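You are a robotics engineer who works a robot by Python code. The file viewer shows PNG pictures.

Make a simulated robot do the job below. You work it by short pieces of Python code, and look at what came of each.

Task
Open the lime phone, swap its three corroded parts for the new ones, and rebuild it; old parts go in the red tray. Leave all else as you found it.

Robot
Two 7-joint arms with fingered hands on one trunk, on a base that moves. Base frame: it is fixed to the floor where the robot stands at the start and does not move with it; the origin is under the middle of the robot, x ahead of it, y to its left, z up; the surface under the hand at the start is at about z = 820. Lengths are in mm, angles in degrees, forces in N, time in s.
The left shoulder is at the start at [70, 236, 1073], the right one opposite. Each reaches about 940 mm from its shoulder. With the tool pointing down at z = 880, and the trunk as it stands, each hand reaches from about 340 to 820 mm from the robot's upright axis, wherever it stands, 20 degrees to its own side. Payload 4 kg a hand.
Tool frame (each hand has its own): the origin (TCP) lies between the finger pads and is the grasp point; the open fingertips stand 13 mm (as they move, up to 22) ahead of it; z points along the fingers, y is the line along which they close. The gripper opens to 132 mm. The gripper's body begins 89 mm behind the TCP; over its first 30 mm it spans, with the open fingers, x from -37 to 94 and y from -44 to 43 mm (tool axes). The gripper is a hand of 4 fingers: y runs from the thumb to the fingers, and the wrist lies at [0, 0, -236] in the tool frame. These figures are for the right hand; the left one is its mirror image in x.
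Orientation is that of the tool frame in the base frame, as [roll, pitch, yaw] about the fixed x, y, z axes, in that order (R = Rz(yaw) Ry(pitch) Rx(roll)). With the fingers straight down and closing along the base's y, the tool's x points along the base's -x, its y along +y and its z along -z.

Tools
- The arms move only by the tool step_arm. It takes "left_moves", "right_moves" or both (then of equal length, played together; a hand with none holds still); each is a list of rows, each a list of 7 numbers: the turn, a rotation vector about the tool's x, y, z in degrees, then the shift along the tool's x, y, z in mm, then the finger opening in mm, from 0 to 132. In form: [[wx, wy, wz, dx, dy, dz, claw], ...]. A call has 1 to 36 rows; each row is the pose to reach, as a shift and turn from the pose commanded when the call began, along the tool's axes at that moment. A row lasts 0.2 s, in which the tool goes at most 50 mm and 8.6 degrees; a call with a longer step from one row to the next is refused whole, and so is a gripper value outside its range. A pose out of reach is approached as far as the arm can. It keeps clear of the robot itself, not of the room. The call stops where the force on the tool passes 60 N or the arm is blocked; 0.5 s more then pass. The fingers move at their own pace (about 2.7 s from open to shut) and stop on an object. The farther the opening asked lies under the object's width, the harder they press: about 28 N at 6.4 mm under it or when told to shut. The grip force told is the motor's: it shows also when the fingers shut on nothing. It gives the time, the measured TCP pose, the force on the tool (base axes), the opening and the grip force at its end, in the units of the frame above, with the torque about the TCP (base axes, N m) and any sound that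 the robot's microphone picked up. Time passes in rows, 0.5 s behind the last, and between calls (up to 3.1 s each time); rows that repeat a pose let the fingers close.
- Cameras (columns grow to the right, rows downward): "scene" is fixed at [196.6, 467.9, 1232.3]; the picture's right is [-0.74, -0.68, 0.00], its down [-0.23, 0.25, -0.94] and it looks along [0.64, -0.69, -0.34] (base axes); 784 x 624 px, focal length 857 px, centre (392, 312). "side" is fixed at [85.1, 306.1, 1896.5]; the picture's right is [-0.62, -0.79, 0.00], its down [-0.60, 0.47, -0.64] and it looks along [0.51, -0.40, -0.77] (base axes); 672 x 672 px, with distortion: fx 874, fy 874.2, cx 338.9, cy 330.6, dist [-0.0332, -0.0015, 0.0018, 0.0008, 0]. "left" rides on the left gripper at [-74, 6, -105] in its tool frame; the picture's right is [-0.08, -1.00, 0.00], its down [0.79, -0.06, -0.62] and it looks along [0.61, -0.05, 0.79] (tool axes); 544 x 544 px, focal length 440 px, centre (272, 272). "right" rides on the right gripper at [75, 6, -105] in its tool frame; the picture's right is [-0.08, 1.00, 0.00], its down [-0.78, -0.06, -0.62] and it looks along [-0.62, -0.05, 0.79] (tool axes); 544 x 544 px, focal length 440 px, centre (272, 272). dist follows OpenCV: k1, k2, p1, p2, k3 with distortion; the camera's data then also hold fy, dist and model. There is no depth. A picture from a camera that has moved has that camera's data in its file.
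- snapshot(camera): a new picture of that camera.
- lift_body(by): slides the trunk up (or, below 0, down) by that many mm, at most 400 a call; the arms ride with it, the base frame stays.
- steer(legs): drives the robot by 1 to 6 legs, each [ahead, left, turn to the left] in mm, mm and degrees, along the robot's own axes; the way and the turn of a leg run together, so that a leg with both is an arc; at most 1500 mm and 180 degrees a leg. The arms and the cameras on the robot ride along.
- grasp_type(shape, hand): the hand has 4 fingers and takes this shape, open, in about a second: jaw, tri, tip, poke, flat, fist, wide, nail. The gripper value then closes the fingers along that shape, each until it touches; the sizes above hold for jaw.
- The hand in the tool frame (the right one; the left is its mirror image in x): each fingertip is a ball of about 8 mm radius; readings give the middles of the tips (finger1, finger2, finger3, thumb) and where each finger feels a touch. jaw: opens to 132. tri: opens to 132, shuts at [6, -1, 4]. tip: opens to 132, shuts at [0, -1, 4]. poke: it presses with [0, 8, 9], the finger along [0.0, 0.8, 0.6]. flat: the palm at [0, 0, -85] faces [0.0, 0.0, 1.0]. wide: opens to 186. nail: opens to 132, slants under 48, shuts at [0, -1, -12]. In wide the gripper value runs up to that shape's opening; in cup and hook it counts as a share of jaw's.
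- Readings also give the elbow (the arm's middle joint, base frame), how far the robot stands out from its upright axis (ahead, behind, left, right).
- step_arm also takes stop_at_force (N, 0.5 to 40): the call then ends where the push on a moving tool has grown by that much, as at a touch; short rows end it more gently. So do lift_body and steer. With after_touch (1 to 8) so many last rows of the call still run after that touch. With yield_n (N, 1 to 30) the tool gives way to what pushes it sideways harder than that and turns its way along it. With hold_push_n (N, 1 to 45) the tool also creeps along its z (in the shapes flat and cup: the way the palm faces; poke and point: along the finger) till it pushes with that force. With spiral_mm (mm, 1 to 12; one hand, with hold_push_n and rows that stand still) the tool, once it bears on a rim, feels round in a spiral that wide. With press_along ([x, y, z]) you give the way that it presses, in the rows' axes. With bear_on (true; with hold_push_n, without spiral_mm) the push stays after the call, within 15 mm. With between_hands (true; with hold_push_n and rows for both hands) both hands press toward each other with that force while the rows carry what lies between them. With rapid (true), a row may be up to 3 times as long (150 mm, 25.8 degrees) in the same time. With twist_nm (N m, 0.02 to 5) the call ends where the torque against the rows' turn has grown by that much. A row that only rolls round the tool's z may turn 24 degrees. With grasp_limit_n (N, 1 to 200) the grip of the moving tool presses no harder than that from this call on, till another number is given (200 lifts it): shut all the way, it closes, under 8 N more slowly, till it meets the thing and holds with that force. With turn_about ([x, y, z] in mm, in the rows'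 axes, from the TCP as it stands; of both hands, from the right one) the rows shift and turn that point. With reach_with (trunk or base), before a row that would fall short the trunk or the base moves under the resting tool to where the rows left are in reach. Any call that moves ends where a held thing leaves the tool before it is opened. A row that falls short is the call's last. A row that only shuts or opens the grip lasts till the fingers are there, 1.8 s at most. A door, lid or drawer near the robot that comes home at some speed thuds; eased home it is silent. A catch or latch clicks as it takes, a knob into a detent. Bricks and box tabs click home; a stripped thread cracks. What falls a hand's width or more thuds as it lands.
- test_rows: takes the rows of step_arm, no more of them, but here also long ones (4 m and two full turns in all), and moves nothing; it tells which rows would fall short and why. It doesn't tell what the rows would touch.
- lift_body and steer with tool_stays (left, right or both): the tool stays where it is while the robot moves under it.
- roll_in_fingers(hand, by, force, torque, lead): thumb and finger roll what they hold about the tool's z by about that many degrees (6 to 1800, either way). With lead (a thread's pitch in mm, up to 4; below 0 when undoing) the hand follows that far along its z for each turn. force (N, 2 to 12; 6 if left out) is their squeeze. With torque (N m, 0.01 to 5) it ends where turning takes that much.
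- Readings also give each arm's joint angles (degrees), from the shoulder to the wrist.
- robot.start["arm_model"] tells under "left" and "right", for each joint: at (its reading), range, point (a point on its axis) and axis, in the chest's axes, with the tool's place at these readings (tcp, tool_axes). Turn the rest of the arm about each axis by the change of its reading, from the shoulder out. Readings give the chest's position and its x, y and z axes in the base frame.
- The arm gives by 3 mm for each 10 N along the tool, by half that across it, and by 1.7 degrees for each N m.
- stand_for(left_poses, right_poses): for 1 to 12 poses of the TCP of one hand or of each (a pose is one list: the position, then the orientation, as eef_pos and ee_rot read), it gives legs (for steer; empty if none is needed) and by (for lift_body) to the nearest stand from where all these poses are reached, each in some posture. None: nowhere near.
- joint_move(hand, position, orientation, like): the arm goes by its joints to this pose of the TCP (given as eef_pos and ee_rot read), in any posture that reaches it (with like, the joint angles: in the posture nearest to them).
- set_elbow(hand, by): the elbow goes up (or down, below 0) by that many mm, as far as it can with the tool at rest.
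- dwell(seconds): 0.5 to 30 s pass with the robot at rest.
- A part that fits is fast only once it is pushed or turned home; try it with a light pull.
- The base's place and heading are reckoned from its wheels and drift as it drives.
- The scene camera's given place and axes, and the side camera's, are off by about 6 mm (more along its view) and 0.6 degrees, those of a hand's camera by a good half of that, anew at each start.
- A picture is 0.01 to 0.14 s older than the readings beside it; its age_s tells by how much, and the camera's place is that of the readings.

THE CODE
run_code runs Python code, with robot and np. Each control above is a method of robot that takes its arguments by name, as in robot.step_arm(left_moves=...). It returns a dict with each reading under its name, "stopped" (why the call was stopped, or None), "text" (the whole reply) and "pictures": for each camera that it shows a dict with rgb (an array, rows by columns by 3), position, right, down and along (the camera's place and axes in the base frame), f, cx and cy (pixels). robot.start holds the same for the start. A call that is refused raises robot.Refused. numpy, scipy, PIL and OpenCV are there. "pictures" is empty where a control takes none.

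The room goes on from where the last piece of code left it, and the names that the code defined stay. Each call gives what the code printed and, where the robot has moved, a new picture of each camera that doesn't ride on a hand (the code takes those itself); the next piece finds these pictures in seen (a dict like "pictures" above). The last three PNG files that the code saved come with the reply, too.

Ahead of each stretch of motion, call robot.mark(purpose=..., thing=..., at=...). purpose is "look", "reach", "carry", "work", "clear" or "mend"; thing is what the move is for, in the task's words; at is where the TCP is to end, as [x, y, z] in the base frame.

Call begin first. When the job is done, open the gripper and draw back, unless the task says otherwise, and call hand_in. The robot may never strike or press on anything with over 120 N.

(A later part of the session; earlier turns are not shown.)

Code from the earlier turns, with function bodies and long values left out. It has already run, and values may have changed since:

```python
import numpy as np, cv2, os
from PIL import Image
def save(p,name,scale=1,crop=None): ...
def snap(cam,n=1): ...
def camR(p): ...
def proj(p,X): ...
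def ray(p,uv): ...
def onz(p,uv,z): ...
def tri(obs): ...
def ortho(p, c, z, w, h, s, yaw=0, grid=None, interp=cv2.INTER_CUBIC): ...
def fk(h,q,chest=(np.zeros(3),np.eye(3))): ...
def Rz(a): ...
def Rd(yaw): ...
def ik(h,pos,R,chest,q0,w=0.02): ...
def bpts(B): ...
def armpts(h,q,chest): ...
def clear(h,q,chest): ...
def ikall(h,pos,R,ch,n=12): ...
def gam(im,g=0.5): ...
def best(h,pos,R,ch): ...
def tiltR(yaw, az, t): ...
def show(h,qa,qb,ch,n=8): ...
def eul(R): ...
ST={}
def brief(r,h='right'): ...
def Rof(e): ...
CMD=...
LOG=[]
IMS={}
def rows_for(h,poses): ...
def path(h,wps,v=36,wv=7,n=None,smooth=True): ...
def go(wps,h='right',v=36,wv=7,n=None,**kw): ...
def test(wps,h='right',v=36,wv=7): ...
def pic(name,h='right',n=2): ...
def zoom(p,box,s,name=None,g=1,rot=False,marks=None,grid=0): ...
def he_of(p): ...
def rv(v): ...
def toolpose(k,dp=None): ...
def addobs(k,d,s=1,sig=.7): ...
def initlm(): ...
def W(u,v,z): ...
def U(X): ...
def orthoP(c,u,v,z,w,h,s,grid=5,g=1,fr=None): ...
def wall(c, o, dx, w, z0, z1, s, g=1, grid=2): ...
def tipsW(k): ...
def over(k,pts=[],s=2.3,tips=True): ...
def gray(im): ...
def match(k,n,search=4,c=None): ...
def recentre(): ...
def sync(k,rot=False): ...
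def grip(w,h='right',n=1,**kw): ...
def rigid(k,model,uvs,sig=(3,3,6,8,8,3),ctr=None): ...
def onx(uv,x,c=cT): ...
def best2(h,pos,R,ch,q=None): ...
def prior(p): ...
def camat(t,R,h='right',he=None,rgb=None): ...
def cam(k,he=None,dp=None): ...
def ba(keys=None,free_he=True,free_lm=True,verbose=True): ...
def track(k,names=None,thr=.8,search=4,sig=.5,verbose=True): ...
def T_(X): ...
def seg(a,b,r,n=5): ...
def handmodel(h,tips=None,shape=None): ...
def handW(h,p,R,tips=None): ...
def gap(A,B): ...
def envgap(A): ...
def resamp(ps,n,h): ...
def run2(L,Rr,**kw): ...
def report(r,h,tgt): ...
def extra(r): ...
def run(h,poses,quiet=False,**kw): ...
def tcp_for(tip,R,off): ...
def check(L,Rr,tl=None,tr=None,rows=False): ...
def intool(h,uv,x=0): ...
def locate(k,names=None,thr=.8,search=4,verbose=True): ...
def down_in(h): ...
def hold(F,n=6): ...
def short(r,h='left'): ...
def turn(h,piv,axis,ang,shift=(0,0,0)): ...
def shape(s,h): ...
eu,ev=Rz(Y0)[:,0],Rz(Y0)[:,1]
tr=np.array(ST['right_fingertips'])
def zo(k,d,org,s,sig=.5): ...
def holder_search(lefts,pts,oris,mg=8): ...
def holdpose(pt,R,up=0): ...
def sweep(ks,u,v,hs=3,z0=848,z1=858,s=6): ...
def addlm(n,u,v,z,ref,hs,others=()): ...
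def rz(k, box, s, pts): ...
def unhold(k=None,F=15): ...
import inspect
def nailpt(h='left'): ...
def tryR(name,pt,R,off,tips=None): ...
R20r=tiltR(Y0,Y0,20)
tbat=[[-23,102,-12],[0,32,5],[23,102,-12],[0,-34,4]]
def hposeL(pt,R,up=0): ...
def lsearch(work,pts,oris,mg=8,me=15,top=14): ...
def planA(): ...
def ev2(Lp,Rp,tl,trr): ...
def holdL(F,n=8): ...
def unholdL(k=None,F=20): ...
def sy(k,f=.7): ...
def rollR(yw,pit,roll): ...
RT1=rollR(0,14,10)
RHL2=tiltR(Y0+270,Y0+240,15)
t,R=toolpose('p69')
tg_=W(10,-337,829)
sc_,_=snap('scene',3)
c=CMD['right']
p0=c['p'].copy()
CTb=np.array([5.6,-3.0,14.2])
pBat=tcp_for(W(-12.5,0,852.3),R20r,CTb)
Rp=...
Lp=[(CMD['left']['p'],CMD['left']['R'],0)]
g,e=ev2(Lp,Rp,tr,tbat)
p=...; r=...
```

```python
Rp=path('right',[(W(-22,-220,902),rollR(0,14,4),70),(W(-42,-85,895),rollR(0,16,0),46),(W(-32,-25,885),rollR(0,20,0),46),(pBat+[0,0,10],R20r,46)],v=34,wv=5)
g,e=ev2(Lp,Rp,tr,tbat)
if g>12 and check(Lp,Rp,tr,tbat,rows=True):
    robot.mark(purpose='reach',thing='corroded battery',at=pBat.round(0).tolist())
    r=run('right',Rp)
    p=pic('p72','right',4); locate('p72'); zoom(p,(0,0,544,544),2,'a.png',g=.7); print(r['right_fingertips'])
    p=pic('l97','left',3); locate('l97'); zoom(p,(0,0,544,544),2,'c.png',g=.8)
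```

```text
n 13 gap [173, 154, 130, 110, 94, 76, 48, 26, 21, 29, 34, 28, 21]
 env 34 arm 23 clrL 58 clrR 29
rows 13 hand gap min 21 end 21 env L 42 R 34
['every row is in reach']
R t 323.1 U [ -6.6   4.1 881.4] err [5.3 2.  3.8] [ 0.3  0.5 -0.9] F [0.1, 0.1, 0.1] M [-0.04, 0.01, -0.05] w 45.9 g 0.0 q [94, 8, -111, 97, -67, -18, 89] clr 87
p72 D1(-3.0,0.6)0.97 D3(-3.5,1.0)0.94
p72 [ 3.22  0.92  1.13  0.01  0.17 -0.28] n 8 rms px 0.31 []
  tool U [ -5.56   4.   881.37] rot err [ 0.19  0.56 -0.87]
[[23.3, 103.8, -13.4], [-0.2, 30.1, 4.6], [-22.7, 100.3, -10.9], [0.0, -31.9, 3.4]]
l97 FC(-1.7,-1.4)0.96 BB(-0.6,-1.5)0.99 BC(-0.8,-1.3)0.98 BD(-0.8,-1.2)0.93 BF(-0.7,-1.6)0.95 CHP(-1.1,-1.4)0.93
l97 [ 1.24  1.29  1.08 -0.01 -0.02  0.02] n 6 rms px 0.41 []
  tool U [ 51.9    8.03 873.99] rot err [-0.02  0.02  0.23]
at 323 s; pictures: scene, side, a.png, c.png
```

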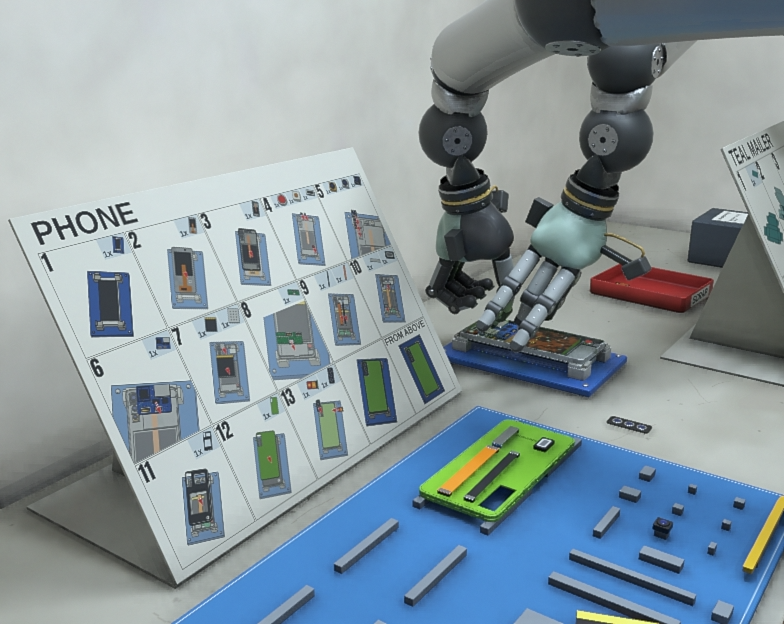

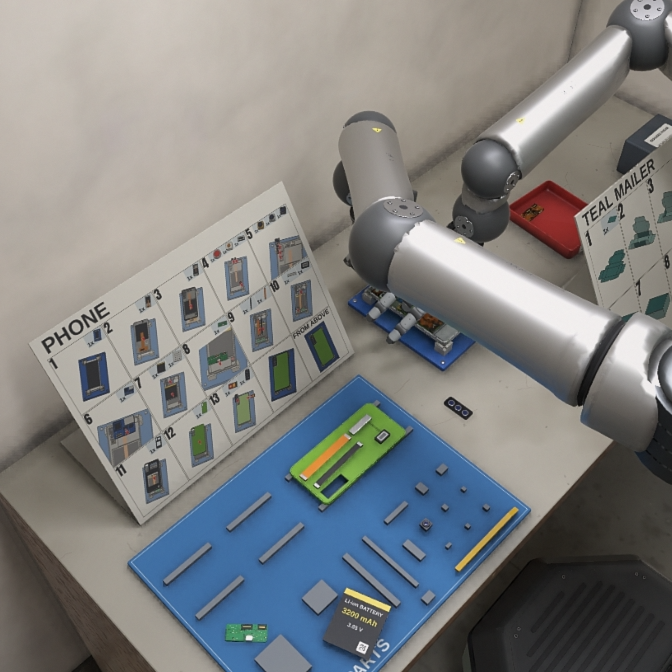

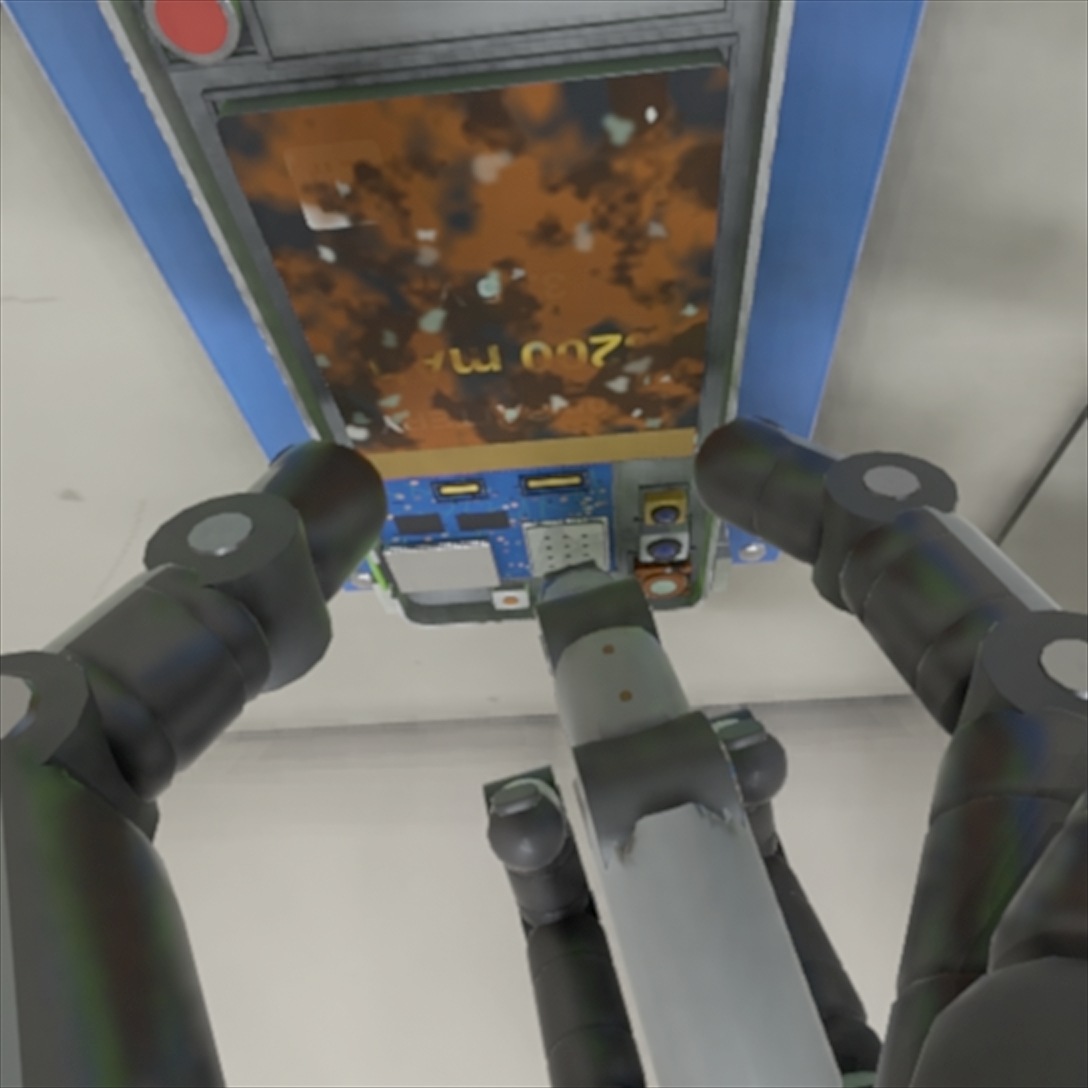

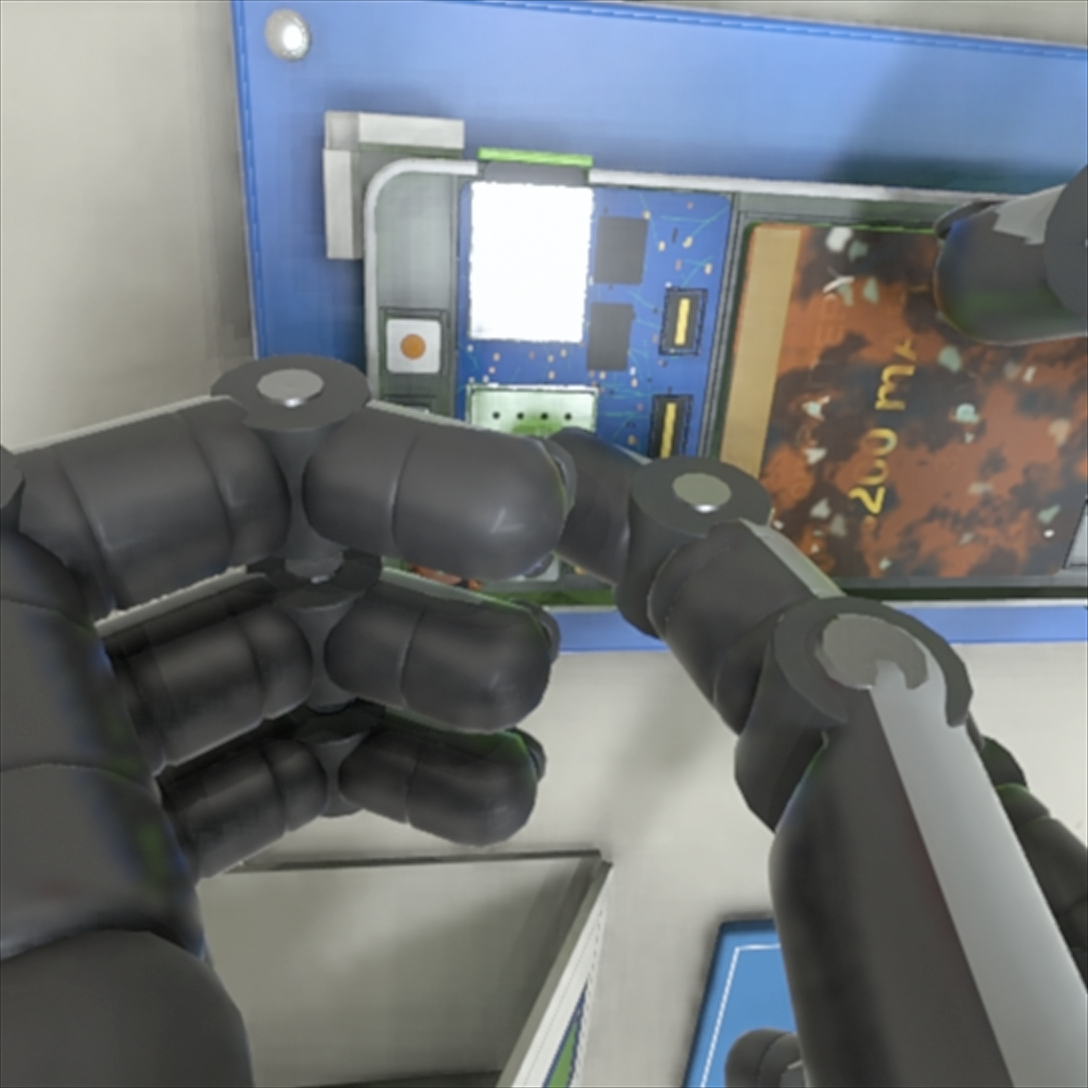

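```python
zoom(IMS['p72'],(125,200,205,260),6.4,'a1.png',g=.55,grid=10); zoom(IMS['p72'],(335,190,415,250),6.4,'a2.png',g=.55,grid=10)
Image.fromarray(np.hstack([np.array(Image.open('a1.png')),np.array(Image.open('a2.png'))])).save('a.png')
locate('p62',verbose=False)
ims=[orthoP(cam(k),38,-5,851.6,70,30,14,g=.7) for k in ('l96','p72','p62')]
Image.fromarray(np.vstack(ims)).save('b.png')
for uv,x in (((151,222.5),6.2),((137,230),6.2),((373,209),5),((390,213),5)): print(intool('right',uv,x).round(1))
```

```text
[  6.2 -35.8   9.6]
[  6.2 -39.1   5.9]
[ 5.  31.  10.8]
[ 5.  35.4  7.9]
at 323 s; pictures: a2.png, a.png, b.png
```

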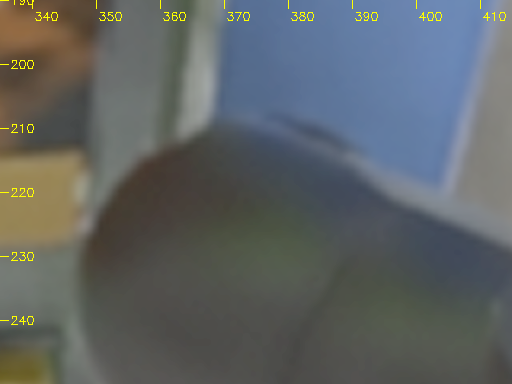

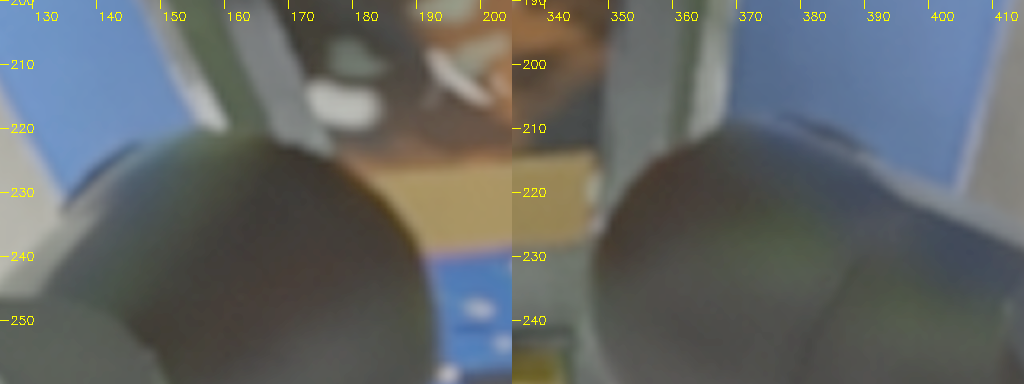

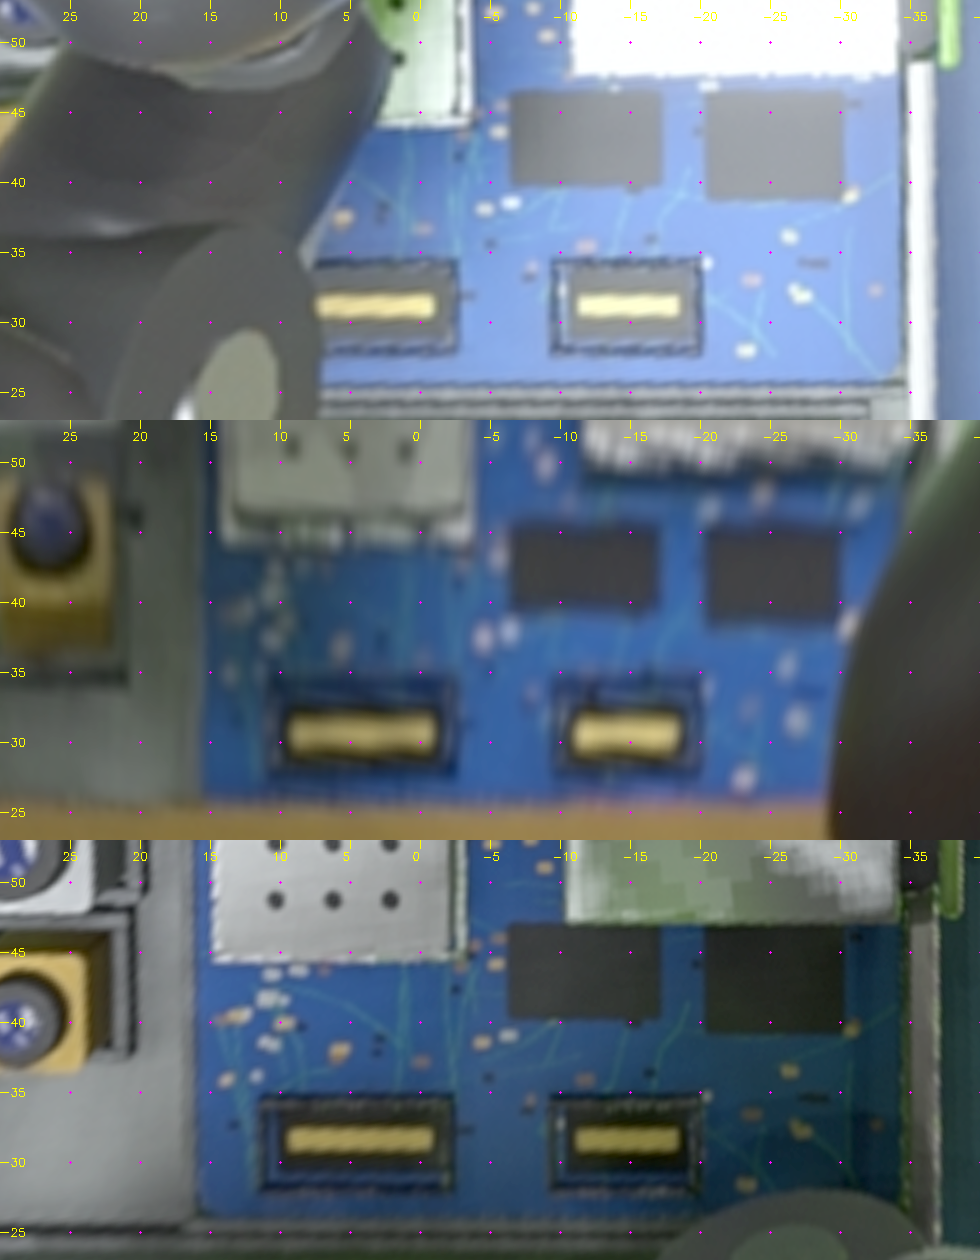

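```python
addlm('KB',31.2,-14.9,851.3,'l96',5.5,['p72','p62','l95'])
addlm('KO',31.35,4.3,851.3,'p62',6.5,['p72'])
addlm('CH2',42.6,-25.2,851.4,'l96',5.2,['p72','p62','l95'])
CTb=np.array([5.6,-2.65,14.2]); pBat=tcp_for(W(-12.5,-.2,852.3),R20r,CTb); print(U(pBat))
sy('p72',.85); sy('l97',.8)
a=CMD['left']['p'].copy(); b=hposeL((53,5,852.8),RHL2,1)
r=run2([(a+(b-a)*s,RHL2,0) for s in (.3,.6,.85,1)],[(pBat+[0,0,d],R20r,44.2) for d in (10.5,8,6,5)])
r=holdL(30,9)
p=pic('p73','right',4); locate('p73'); zoom(p,(110,160,430,280),3.2,'a.png',g=.6,grid=10); print(r['right_fingertips'])
p=pic('l98','left',3); locate('l98'); zoom(p,(400,70,544,200),7,'c.png',g=.8)
```

```text
p72 KB(0.1,0.0)0.84
p62 KB(0.3,0.2)0.86
l95 KB(0.1,0.2)0.87
p72 KO(-0.2,-0.3)0.71
p72 CH2(-0.1,0.1)0.86
p62 CH2(0.3,-0.2)0.85
l95 CH2(0.5,0.2)0.77
[-12.09   2.45 867.56]
sy [6.54 1.   3.81]
sy [1.44 1.5  2.05]
L t 324.2 U [ 49.8   8.2 866.9] err [-0.8  0.5 -1. ] [-0.1  0.1  0.2] F [0.0, 1.3, 2.3] M [0.03, -0.02, 0.0] w 0.0 g 0.1 q [87, 6, -106, 56, -68, 21, 142] clr 58
R t 324.2 U [-13.8   1.8 870.5] err [-1.6 -0.9 -2.1] [ 0.2  0.5 -0.8] F [0.1, -0.5, -0.4] M [0.0, 0.0, -0.01] w 45.4 g 0.0 q [93, 8, -112, 97, -67, -19, 89] clr 79
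   >> left_touch: [-, -, -, [6.1, 4.5, 14.3]]
L t 326.5 U [ 49.5   8.5 866.2] err [-1.1  0.8 -1.7] [-0.2 -0.4  0.3] F [-5.5, 1.1, 33.5] M [0.11, 0.01, 0.01] w 0.0 g 0.1 q [87, 5, -107, 54, -68, 21, 141] clr 58
   >> left_mean force: [-5.83, 0.93, 26.45]
   >> left_still pressing with: 30
   >> left_touch: [-, -, -, [6.1, 4.1, 14.2]]
   >> right_mean force: [-0.04, 0.03, -0.23]
   >> heard: pop
p73 S3(1.6,0.5)0.86 D1(2.3,-1.4)0.99 D3(3.8,0.1)0.97 FC(1.3,-0.9)0.91 c1(1.3,-0.6)0.90 BA(0.9,-0.9)0.96 BB(0.8,-1.1)0.98 BC(1.1,-1.0)0.96 BE(0.9,-1.3)0.99 BF(0.8,-1.0)0.98 CHP(0.7,-0.7)0.87 VB(0.8,-1.4)0.95 CH2(1.5,-1.0)0.84
p73 [-0.58  0.92 -0.42  0.01  0.07 -0.24] n 13 rms px 0.54 [('S3', 1.4)]
  tool U [-14.49   2.62 871.  ] rot err [ 0.15  0.41 -0.82]
[[23.3, 103.8, -13.4], [-0.2, 30.1, 4.6], [-22.5, 100.3, -10.4], [0.0, -31.9, 3.4]]
l98 FC(-1.2,-0.7)0.92 BB(-1.2,-0.2)0.89 BC(-1.0,-0.5)0.99 BD(-1.1,-0.6)0.99 BF(-1.2,-0.5)0.96 CHP(-0.6,-0.8)0.93 KB(-0.7,-0.7)0.97 CH2(-0.8,-0.8)0.97
l98 [ 0.6   0.85 -0.29  0.   -0.1   0.08] n 8 rms px 0.72 [('FC', 1.5)]
  tool U [ 49.98   8.67 867.29] rot err [-0.14 -0.35  0.31]
at 327 s; pictures: scene, side, a.png, c.png
```

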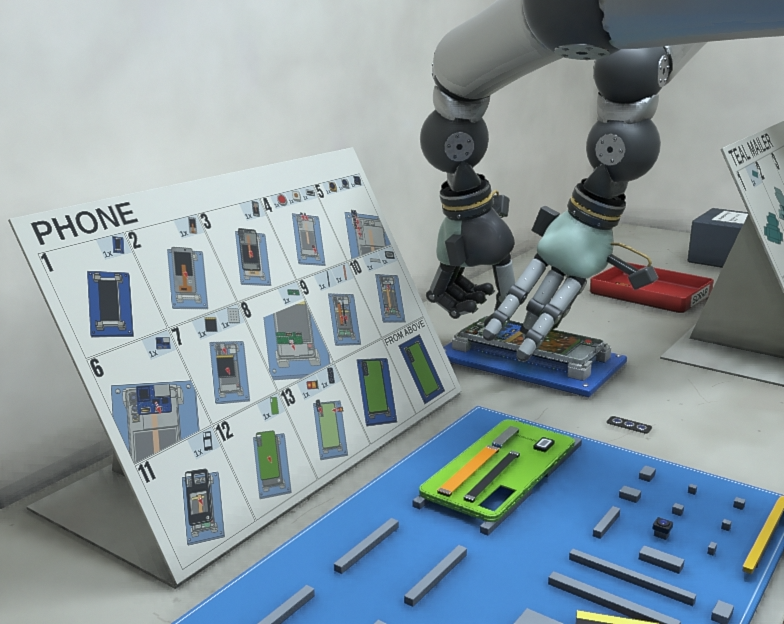

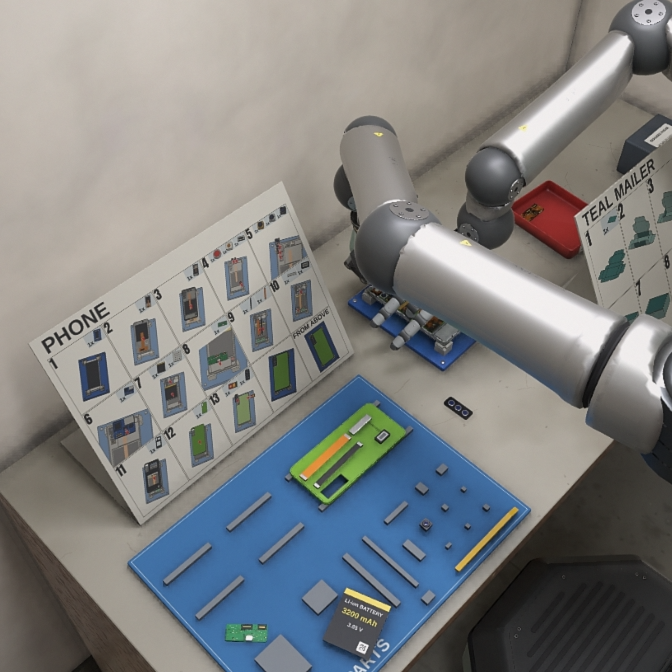

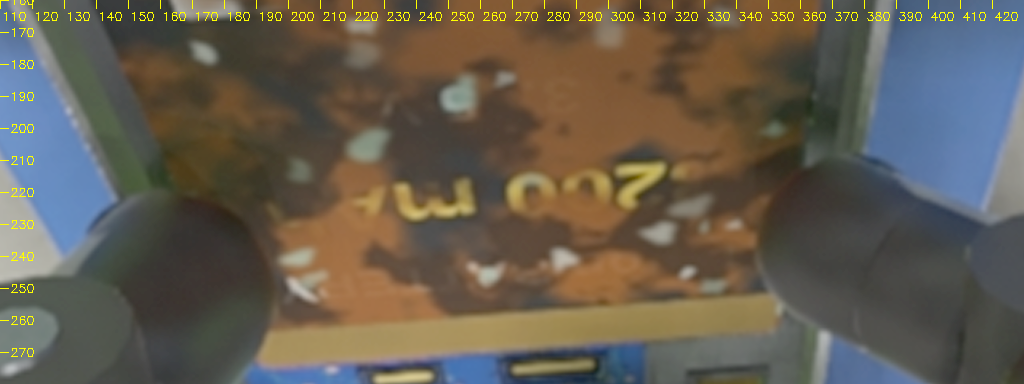

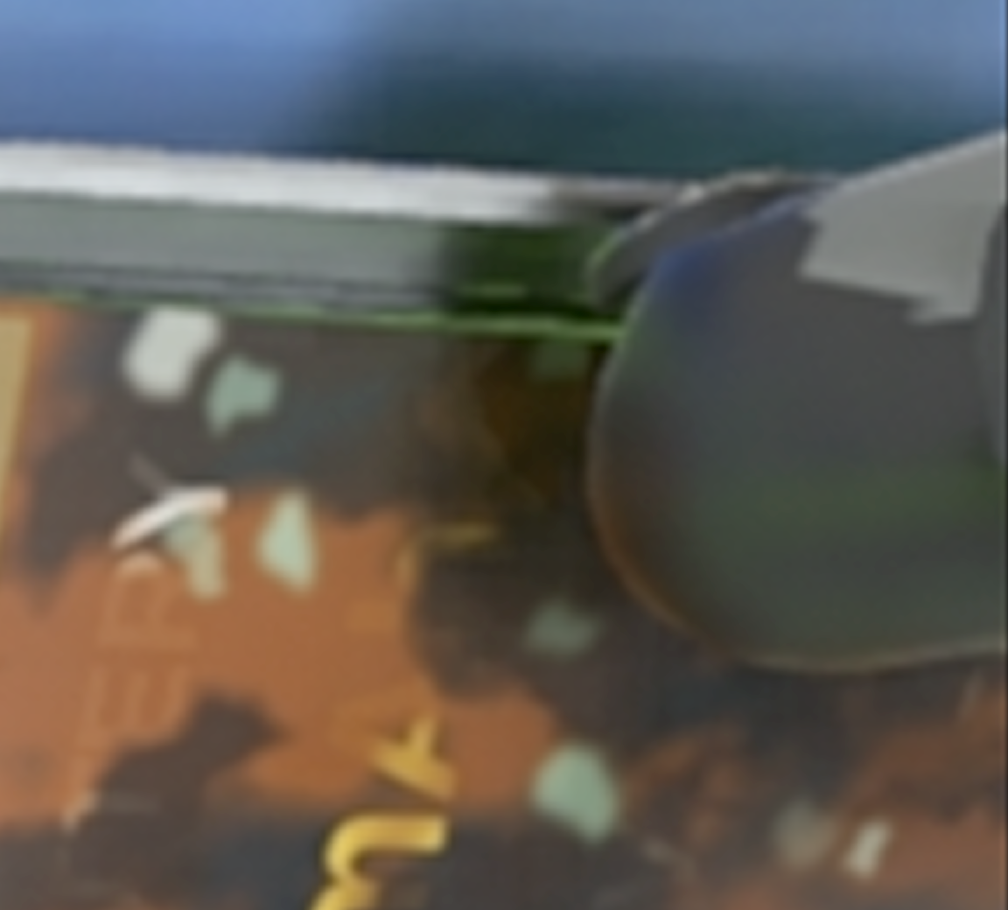

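```python
p=pic('p73b','right',6); locate('p73b',verbose=False); p=pic('l98b','left',6); locate('l98b',verbose=False)
ims=[orthoP(cam(k),52,0,852.75,76,56,6.6,g=.7) for k in ('l97','l98b')]
ims2=[orthoP(cam(k),52,0,852.75,76,56,6.6,g=.7) for k in ('p72','p73b')]
Image.fromarray(np.vstack([np.hstack(ims),np.hstack(ims2)])).save('a.png')
a=zoom(IMS['p72'],(180,220,370,320),5.4,g=.7); b=zoom(IMS['p73b'],(180,255,370,355),5.4,g=.7); Image.fromarray(np.vstack([a,b])).save('b.png')
a=zoom(IMS['l97'],(180,140,370,240),5.4,g=1.2); b=zoom(IMS['l98b'],(180,140,370,240),5.4,g=1.2); Image.fromarray(np.vstack([a,b])).save('c.png')
t,R=toolpose('l98b'); print(U(t+R@np.array([6.1,4.1,14.2])))
```

```text
[ 52.19  11.33 851.67]
at 327 s; pictures: a.png, b.png, c.png
```

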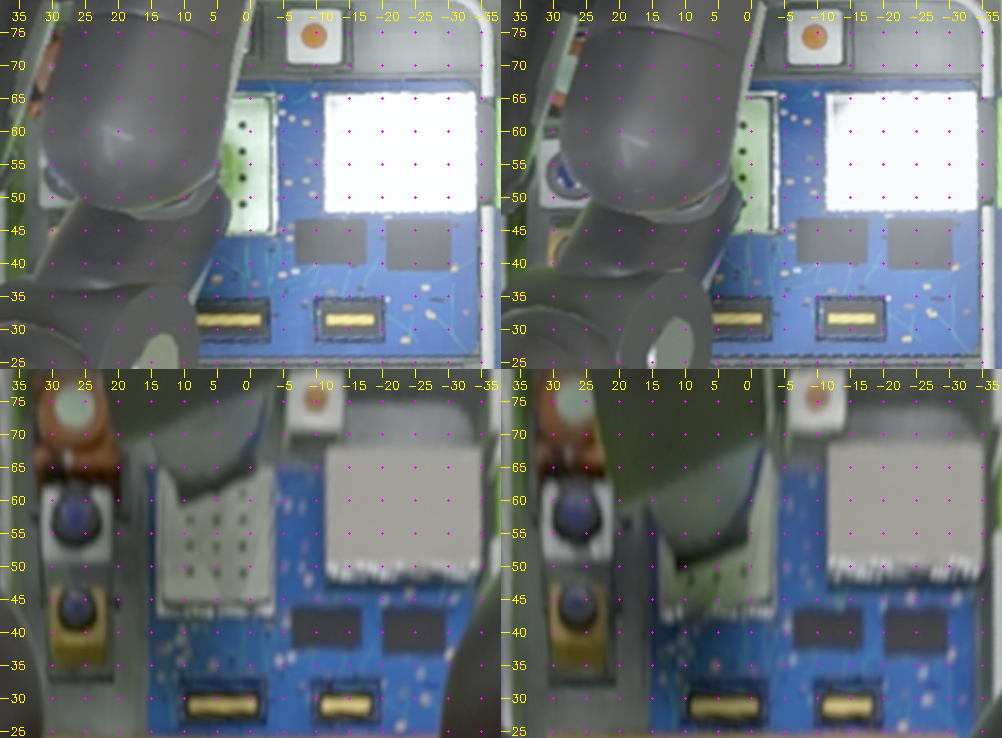

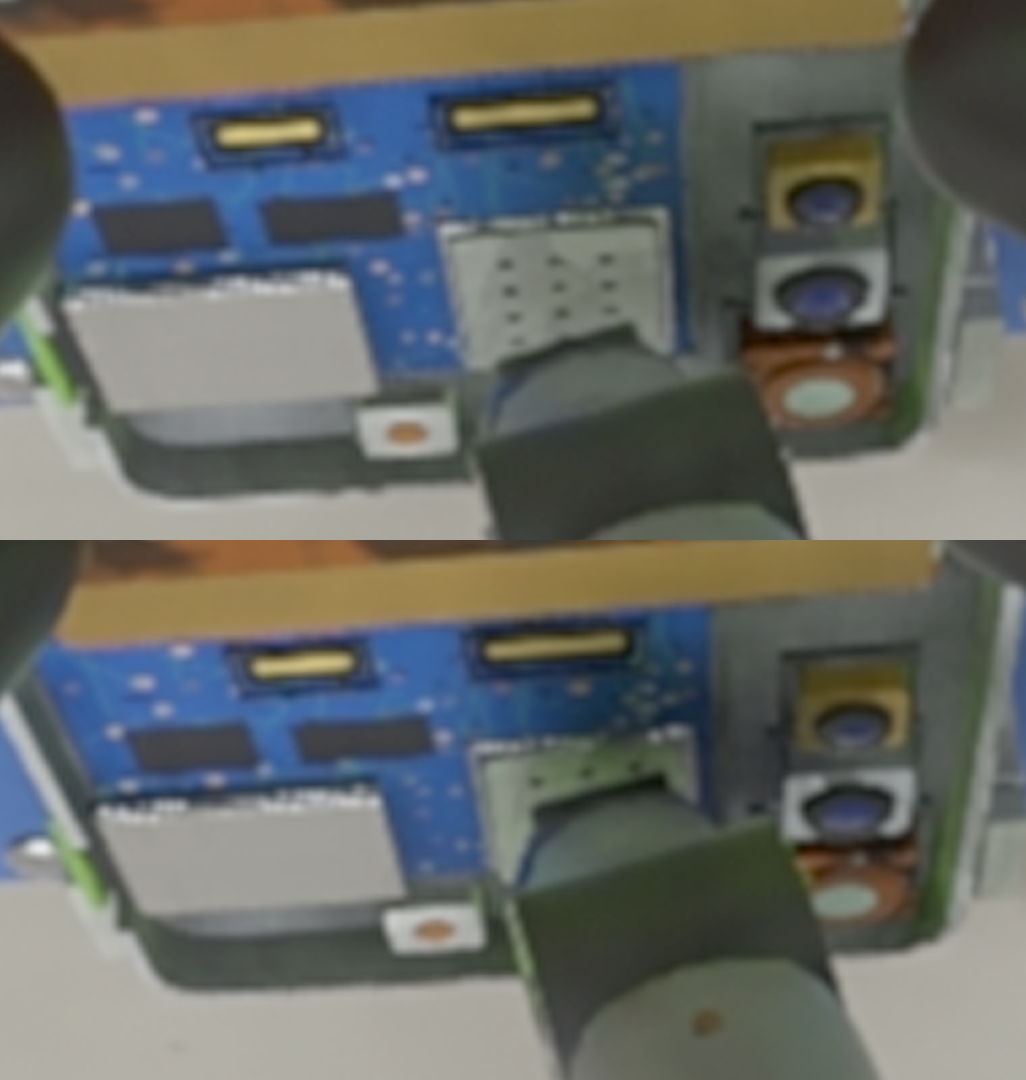

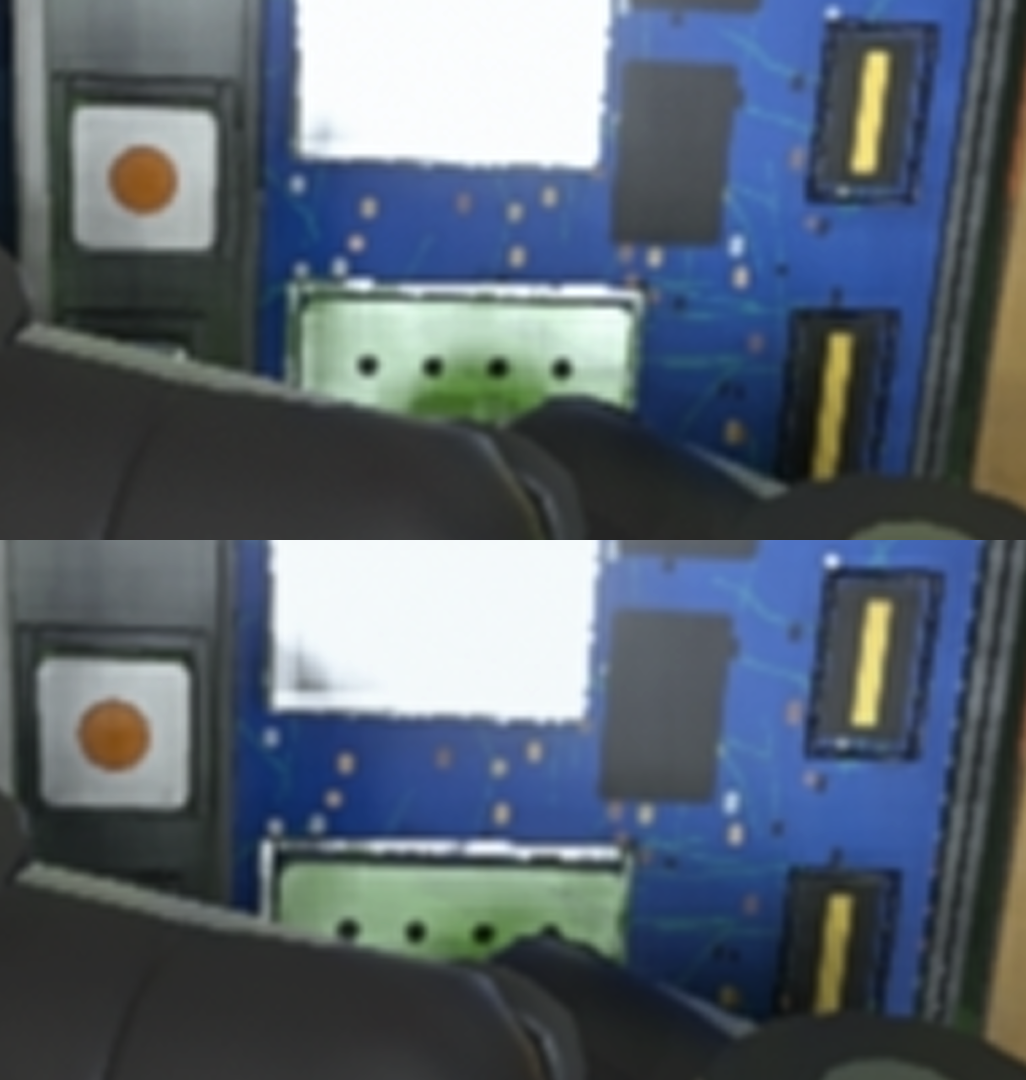

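```python
print(type(LOG),len(LOG)); print(LOG[:2]); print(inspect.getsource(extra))
print(robot.start.keys())
ims=[orthoP(cam(k),55,5,852.75,26,28,19,g=1) for k in ('l34','l97')]
ims2=[orthoP(cam(k),55,5,852.75,26,28,19,g=1) for k in ('p62','l98b')]
Image.fromarray(np.vstack([np.hstack(ims),np.hstack(ims2)])).save('a.png')
ims=[orthoP(cam(k),55,26,854.3,24,50,14,g=.8) for k in ('l33','l34','l35')]
Image.fromarray(np.hstack(ims)).save('b.png')
```

```text
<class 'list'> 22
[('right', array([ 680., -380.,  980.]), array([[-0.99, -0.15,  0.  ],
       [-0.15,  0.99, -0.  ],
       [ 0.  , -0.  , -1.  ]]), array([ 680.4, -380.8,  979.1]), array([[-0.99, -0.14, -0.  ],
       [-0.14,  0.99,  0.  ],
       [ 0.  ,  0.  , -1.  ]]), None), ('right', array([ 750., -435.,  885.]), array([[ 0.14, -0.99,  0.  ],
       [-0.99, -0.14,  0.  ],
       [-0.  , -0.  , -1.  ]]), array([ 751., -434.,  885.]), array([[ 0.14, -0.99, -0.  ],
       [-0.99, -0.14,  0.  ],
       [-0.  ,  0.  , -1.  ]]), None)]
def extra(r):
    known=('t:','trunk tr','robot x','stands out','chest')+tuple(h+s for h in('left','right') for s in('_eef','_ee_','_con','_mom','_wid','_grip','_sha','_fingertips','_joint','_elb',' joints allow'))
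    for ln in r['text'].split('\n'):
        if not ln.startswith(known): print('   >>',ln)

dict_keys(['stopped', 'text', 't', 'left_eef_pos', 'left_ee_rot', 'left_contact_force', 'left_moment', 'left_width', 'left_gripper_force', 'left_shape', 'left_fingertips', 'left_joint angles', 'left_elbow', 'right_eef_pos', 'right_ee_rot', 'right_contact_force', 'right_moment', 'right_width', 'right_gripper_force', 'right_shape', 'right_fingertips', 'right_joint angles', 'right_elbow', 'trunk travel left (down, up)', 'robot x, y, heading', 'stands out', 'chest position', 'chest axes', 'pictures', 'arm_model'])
at 327 s; pictures: a.png, b.png
```

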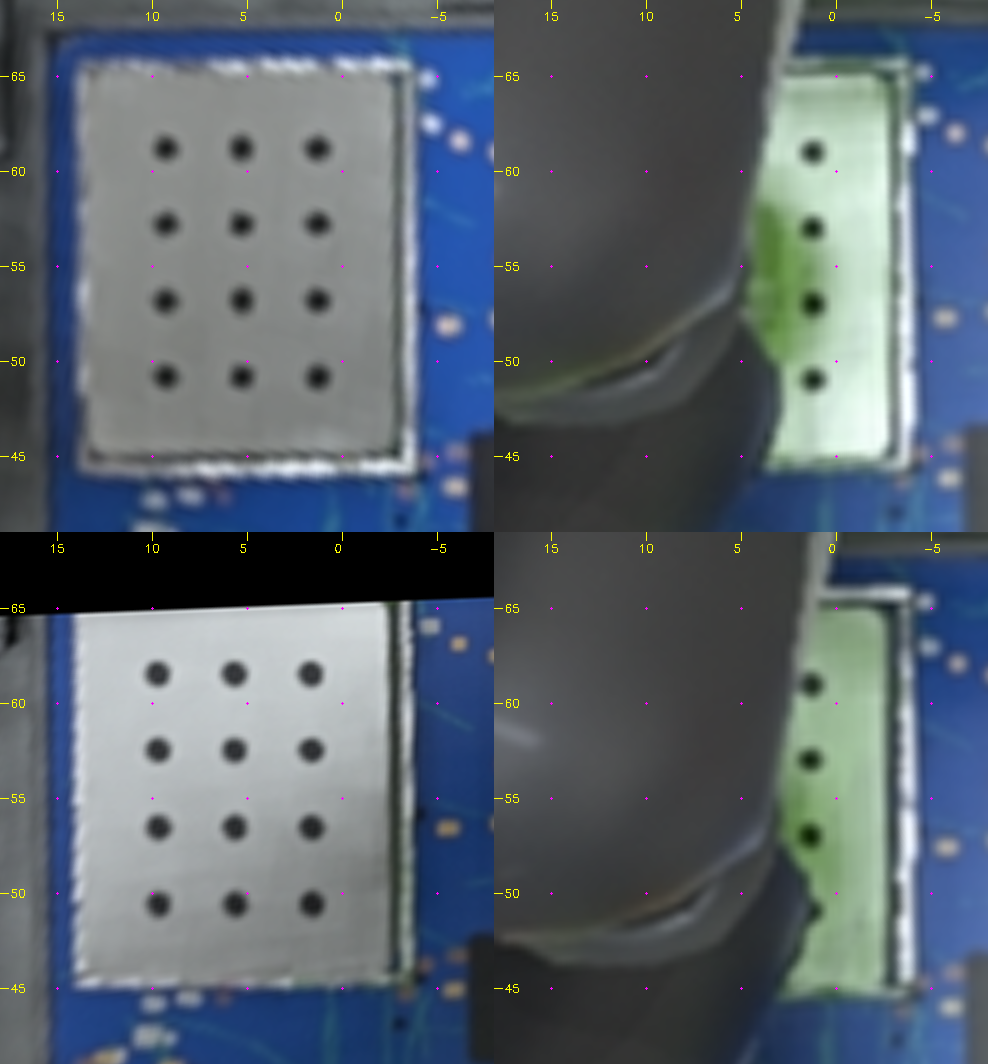

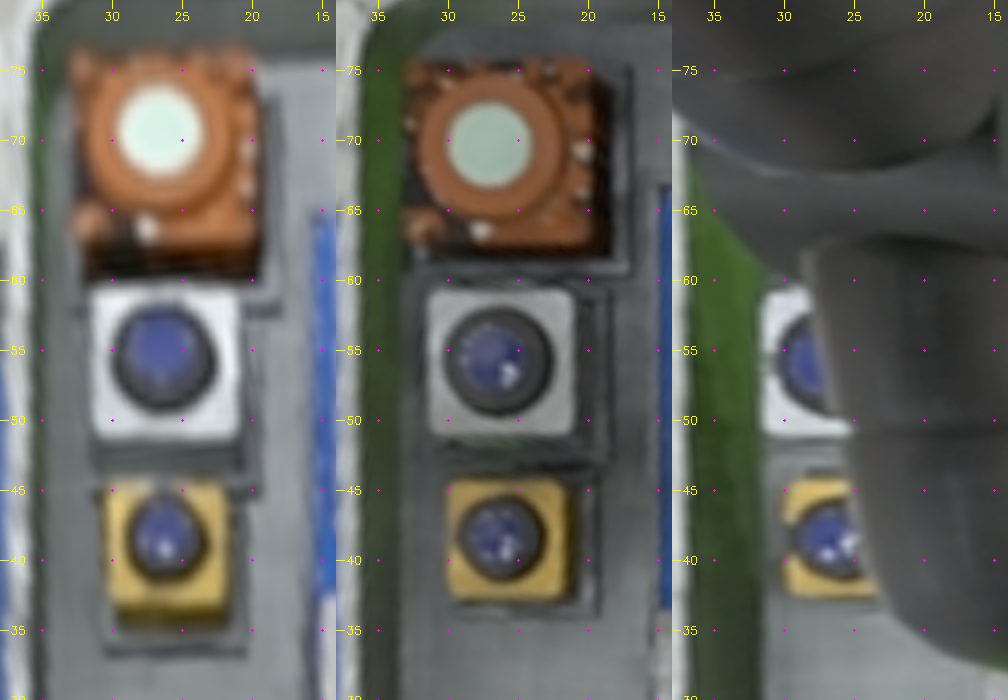

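```python
SND=[]
_run0=run; _run20=run2
def _snd(r,what):
    for ln in r['text'].split('\n'):
        if ln.startswith('heard'): SND.append((r['t'],what,ln)); print('!!!!',ln)
def run(h,poses,quiet=False,**kw):
    r=_run0(h,poses,quiet,**kw); _snd(r,h); return r
def run2(L,Rr,**kw):
    r=_run20(L,Rr,**kw); _snd(r,'both'); return r
sy('p73',.7)
t=pBat-ev*.4
r=run('right',[(t+[0,0,d],R20r,44.2) for d in (2.4,1.5)],quiet=True); short(r,'right')
c=CMD['right']
r=run('right',[(c['p'],R20r,44.2)]*5,quiet=True,hold_push_n=3,press_along=down_in('right')); short(r,'right')
p=pic('p74','right',4); locate('p74'); zoom(p,(110,160,430,280),3.2,'a.png',g=.6,grid=10); print(r['right_fingertips'])
p=pic('l99','left',3); zoom(p,(400,70,544,200),7,'c.png',g=.8)
```

```text
sy [-2.4   0.17 -1.56]
U [-10.    1.  868.6] F [-0.2, -0.3, 0.5] w 45.2 g 0.0 oF 27.5 ['right_touch: [-, -, -, [6.4, -37.4, 11.2]]']
U [-10.8   1.6 867.2] F [-0.7, 1.0, 3.2] w 43.1 g 0.1 oF 29.1 ['right_mean force: [0.03, -0.41, 1.99]', 'right_touch: [-, [5.2, 33.4, 11.9], -, -]']
p74 S3(-0.6,0.3)0.84 S4(0.2,-0.3)0.81 D1(0.3,-0.7)0.98 D3(1.1,0.3)0.96 FC(-1.0,-0.7)0.88 c1(-1.1,-0.4)0.87 BA(-1.0,-1.0)0.88 BB(-0.8,-1.1)0.98 BC(-0.7,-0.8)0.96 BE(-0.8,-1.0)0.99 BF(-0.9,-1.0)0.98 CHP(-1.4,-0.5)0.86 VB(-0.6,-1.1)0.94 CH2(-0.6,-0.7)0.84
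p74 [ 0.48  1.01  0.19  0.01  0.07 -0.27] n 14 rms px 0.54 [('S3', 1.3)]
  tool U [-10.83   2.36 867.03] rot err [ 0.34  0.42 -0.86]
[[23.3, 103.8, -13.4], [-0.5, 28.5, 5.2], [-22.5, 100.3, -10.4], [0.6, -31.0, 2.6]]
at 329 s; pictures: scene, side, a.png, c.png
```

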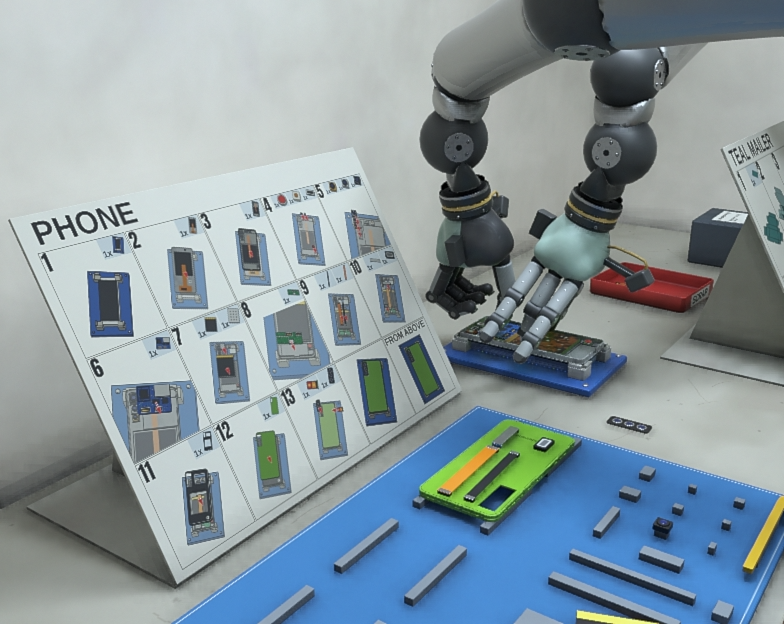

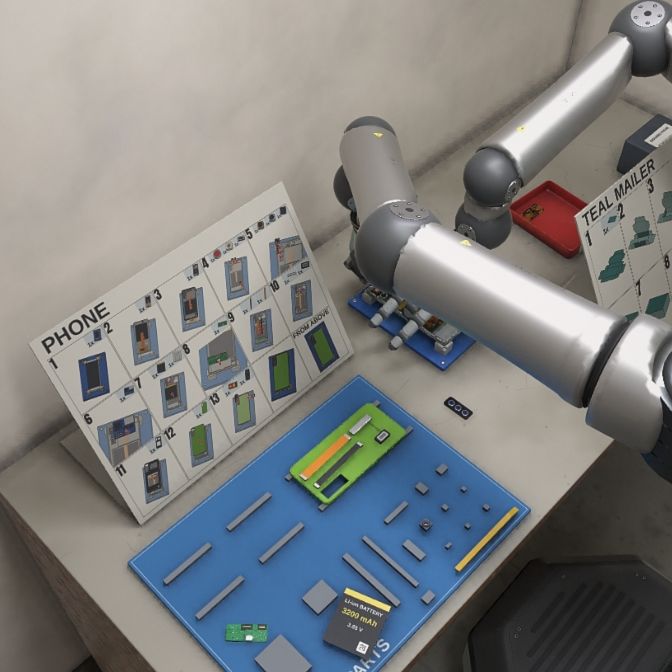

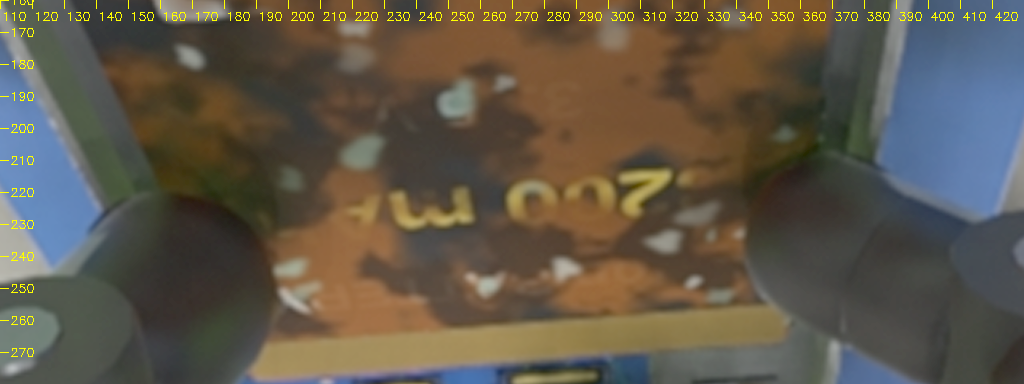

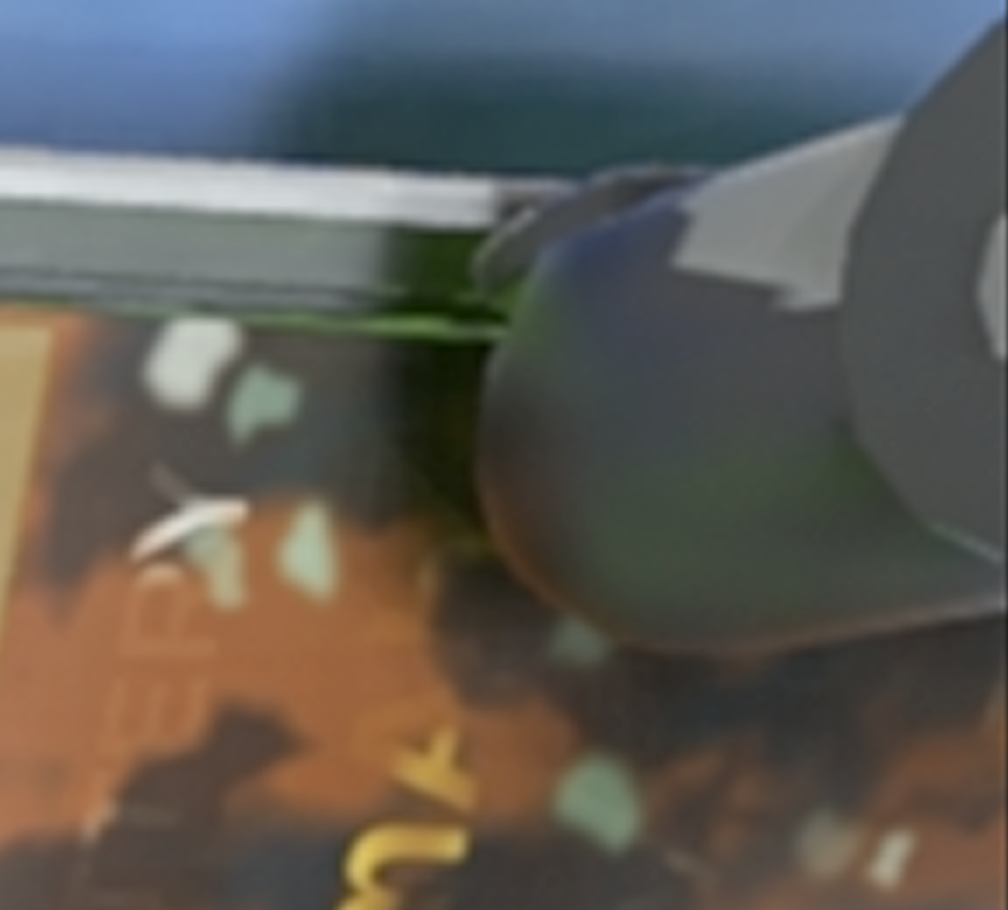

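```python
robot.mark(purpose='work',thing='corroded battery',at=(pBat+[0,0,5]).round(0).tolist())
c=CMD['right']; p0=c['p']+[0,0,.6]
r=run('right',[(p0,R20r,30)]*7,quiet=True,grasp_limit_n=18); short(r,'right'); print(r['right_fingertips'])
p=pic('p75','right',3); locate('p75'); zoom(p,(110,160,430,280),3.2,'a.png',g=.6,grid=10)
if r['right_width']>38:
    r=run('right',[(p0+[0,0,d],R20r,30) for d in (.7,1.4,2,2.6,3.2,3.2)],quiet=True); short(r,'right'); print(r['right_fingertips'])
    p=pic('p76','right',3); locate('p76'); zoom(p,(0,0,544,400),1.9,'b.png',g=.6)
```

```text
U [-10.9   1.8 867.1] F [1.1, -0.5, 2.0] w 41.2 g 18.1 oF 30.7 ['right_mean force: [0.93, -0.15, 2.29]', 'right_touch: [-, [3.4, 29.2, 13.7], -, [4.2, -33.3, 14.1]]']
[[23.0, 84.1, 2.3], [-0.5, 28.5, 5.2], [-22.8, 82.3, 2.4], [0.3, -30.3, 2.9]]
p75 S3(-0.1,0.4)0.83 S4(0.5,-0.4)0.81 D1(0.6,-0.9)0.98 D3(1.5,0.2)0.95 FC(-0.6,-0.8)0.89 c1(-0.6,-0.5)0.89 BA(-0.7,-1.1)0.85 BB(-0.6,-1.1)0.98 BC(-0.5,-0.9)0.96 BE(-0.5,-1.1)0.99 BF(-0.7,-1.1)0.98 CHP(-1.0,-0.7)0.85 VB(-0.5,-1.2)0.94 CH2(-0.2,-1.0)0.86
p75 [ 0.41  1.06  0.02  0.01  0.08 -0.24] n 14 rms px 0.58 [('S3', 1.5)]
  tool U [-10.92   2.54 866.98] rot err [ 0.29  0.4  -0.84]
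!!!! heard: pop
U [ -9.8   0.3 870.8] F [0.7, 0.0, -0.3] w 41.1 g 17.4 oF 30.7 ['right_touch: [-, [3.8, 28.8, 13.8], -, [3.8, -33.5, 13.7]]', 'heard: pop']
[[22.7, 78.1, 4.2], [-0.5, 28.5, 5.2], [-23.4, 78.2, 4.3], [0.3, -30.3, 2.9]]
p76 S3(1.5,-0.4)0.87 D1(1.8,-2.4)0.98 D2(-1.6,0.8)0.83 D3(3.2,-0.9)0.95 FC(1.2,-1.8)0.87 c1(1.1,-1.4)0.87 BB(3.2,-1.4)0.98 BE(3.8,-3.3)0.99 CHP(0.6,-1.9)0.86 VB(0.4,-2.4)0.94 CH2(1.3,-2.1)0.88
p76 [-0.16  1.79 -1.13 -0.1  -0.21 -0.16] n 11 rms px 3.68 [('D2', 4.2), ('D3', 1.4), ('BB', 7.8), ('BE', 8.0)]
  tool U [-10.51   2.65 869.66] rot err [ 0.07  0.22 -0.76]
at 333 s; pictures: scene, side, a.png, b.png
```

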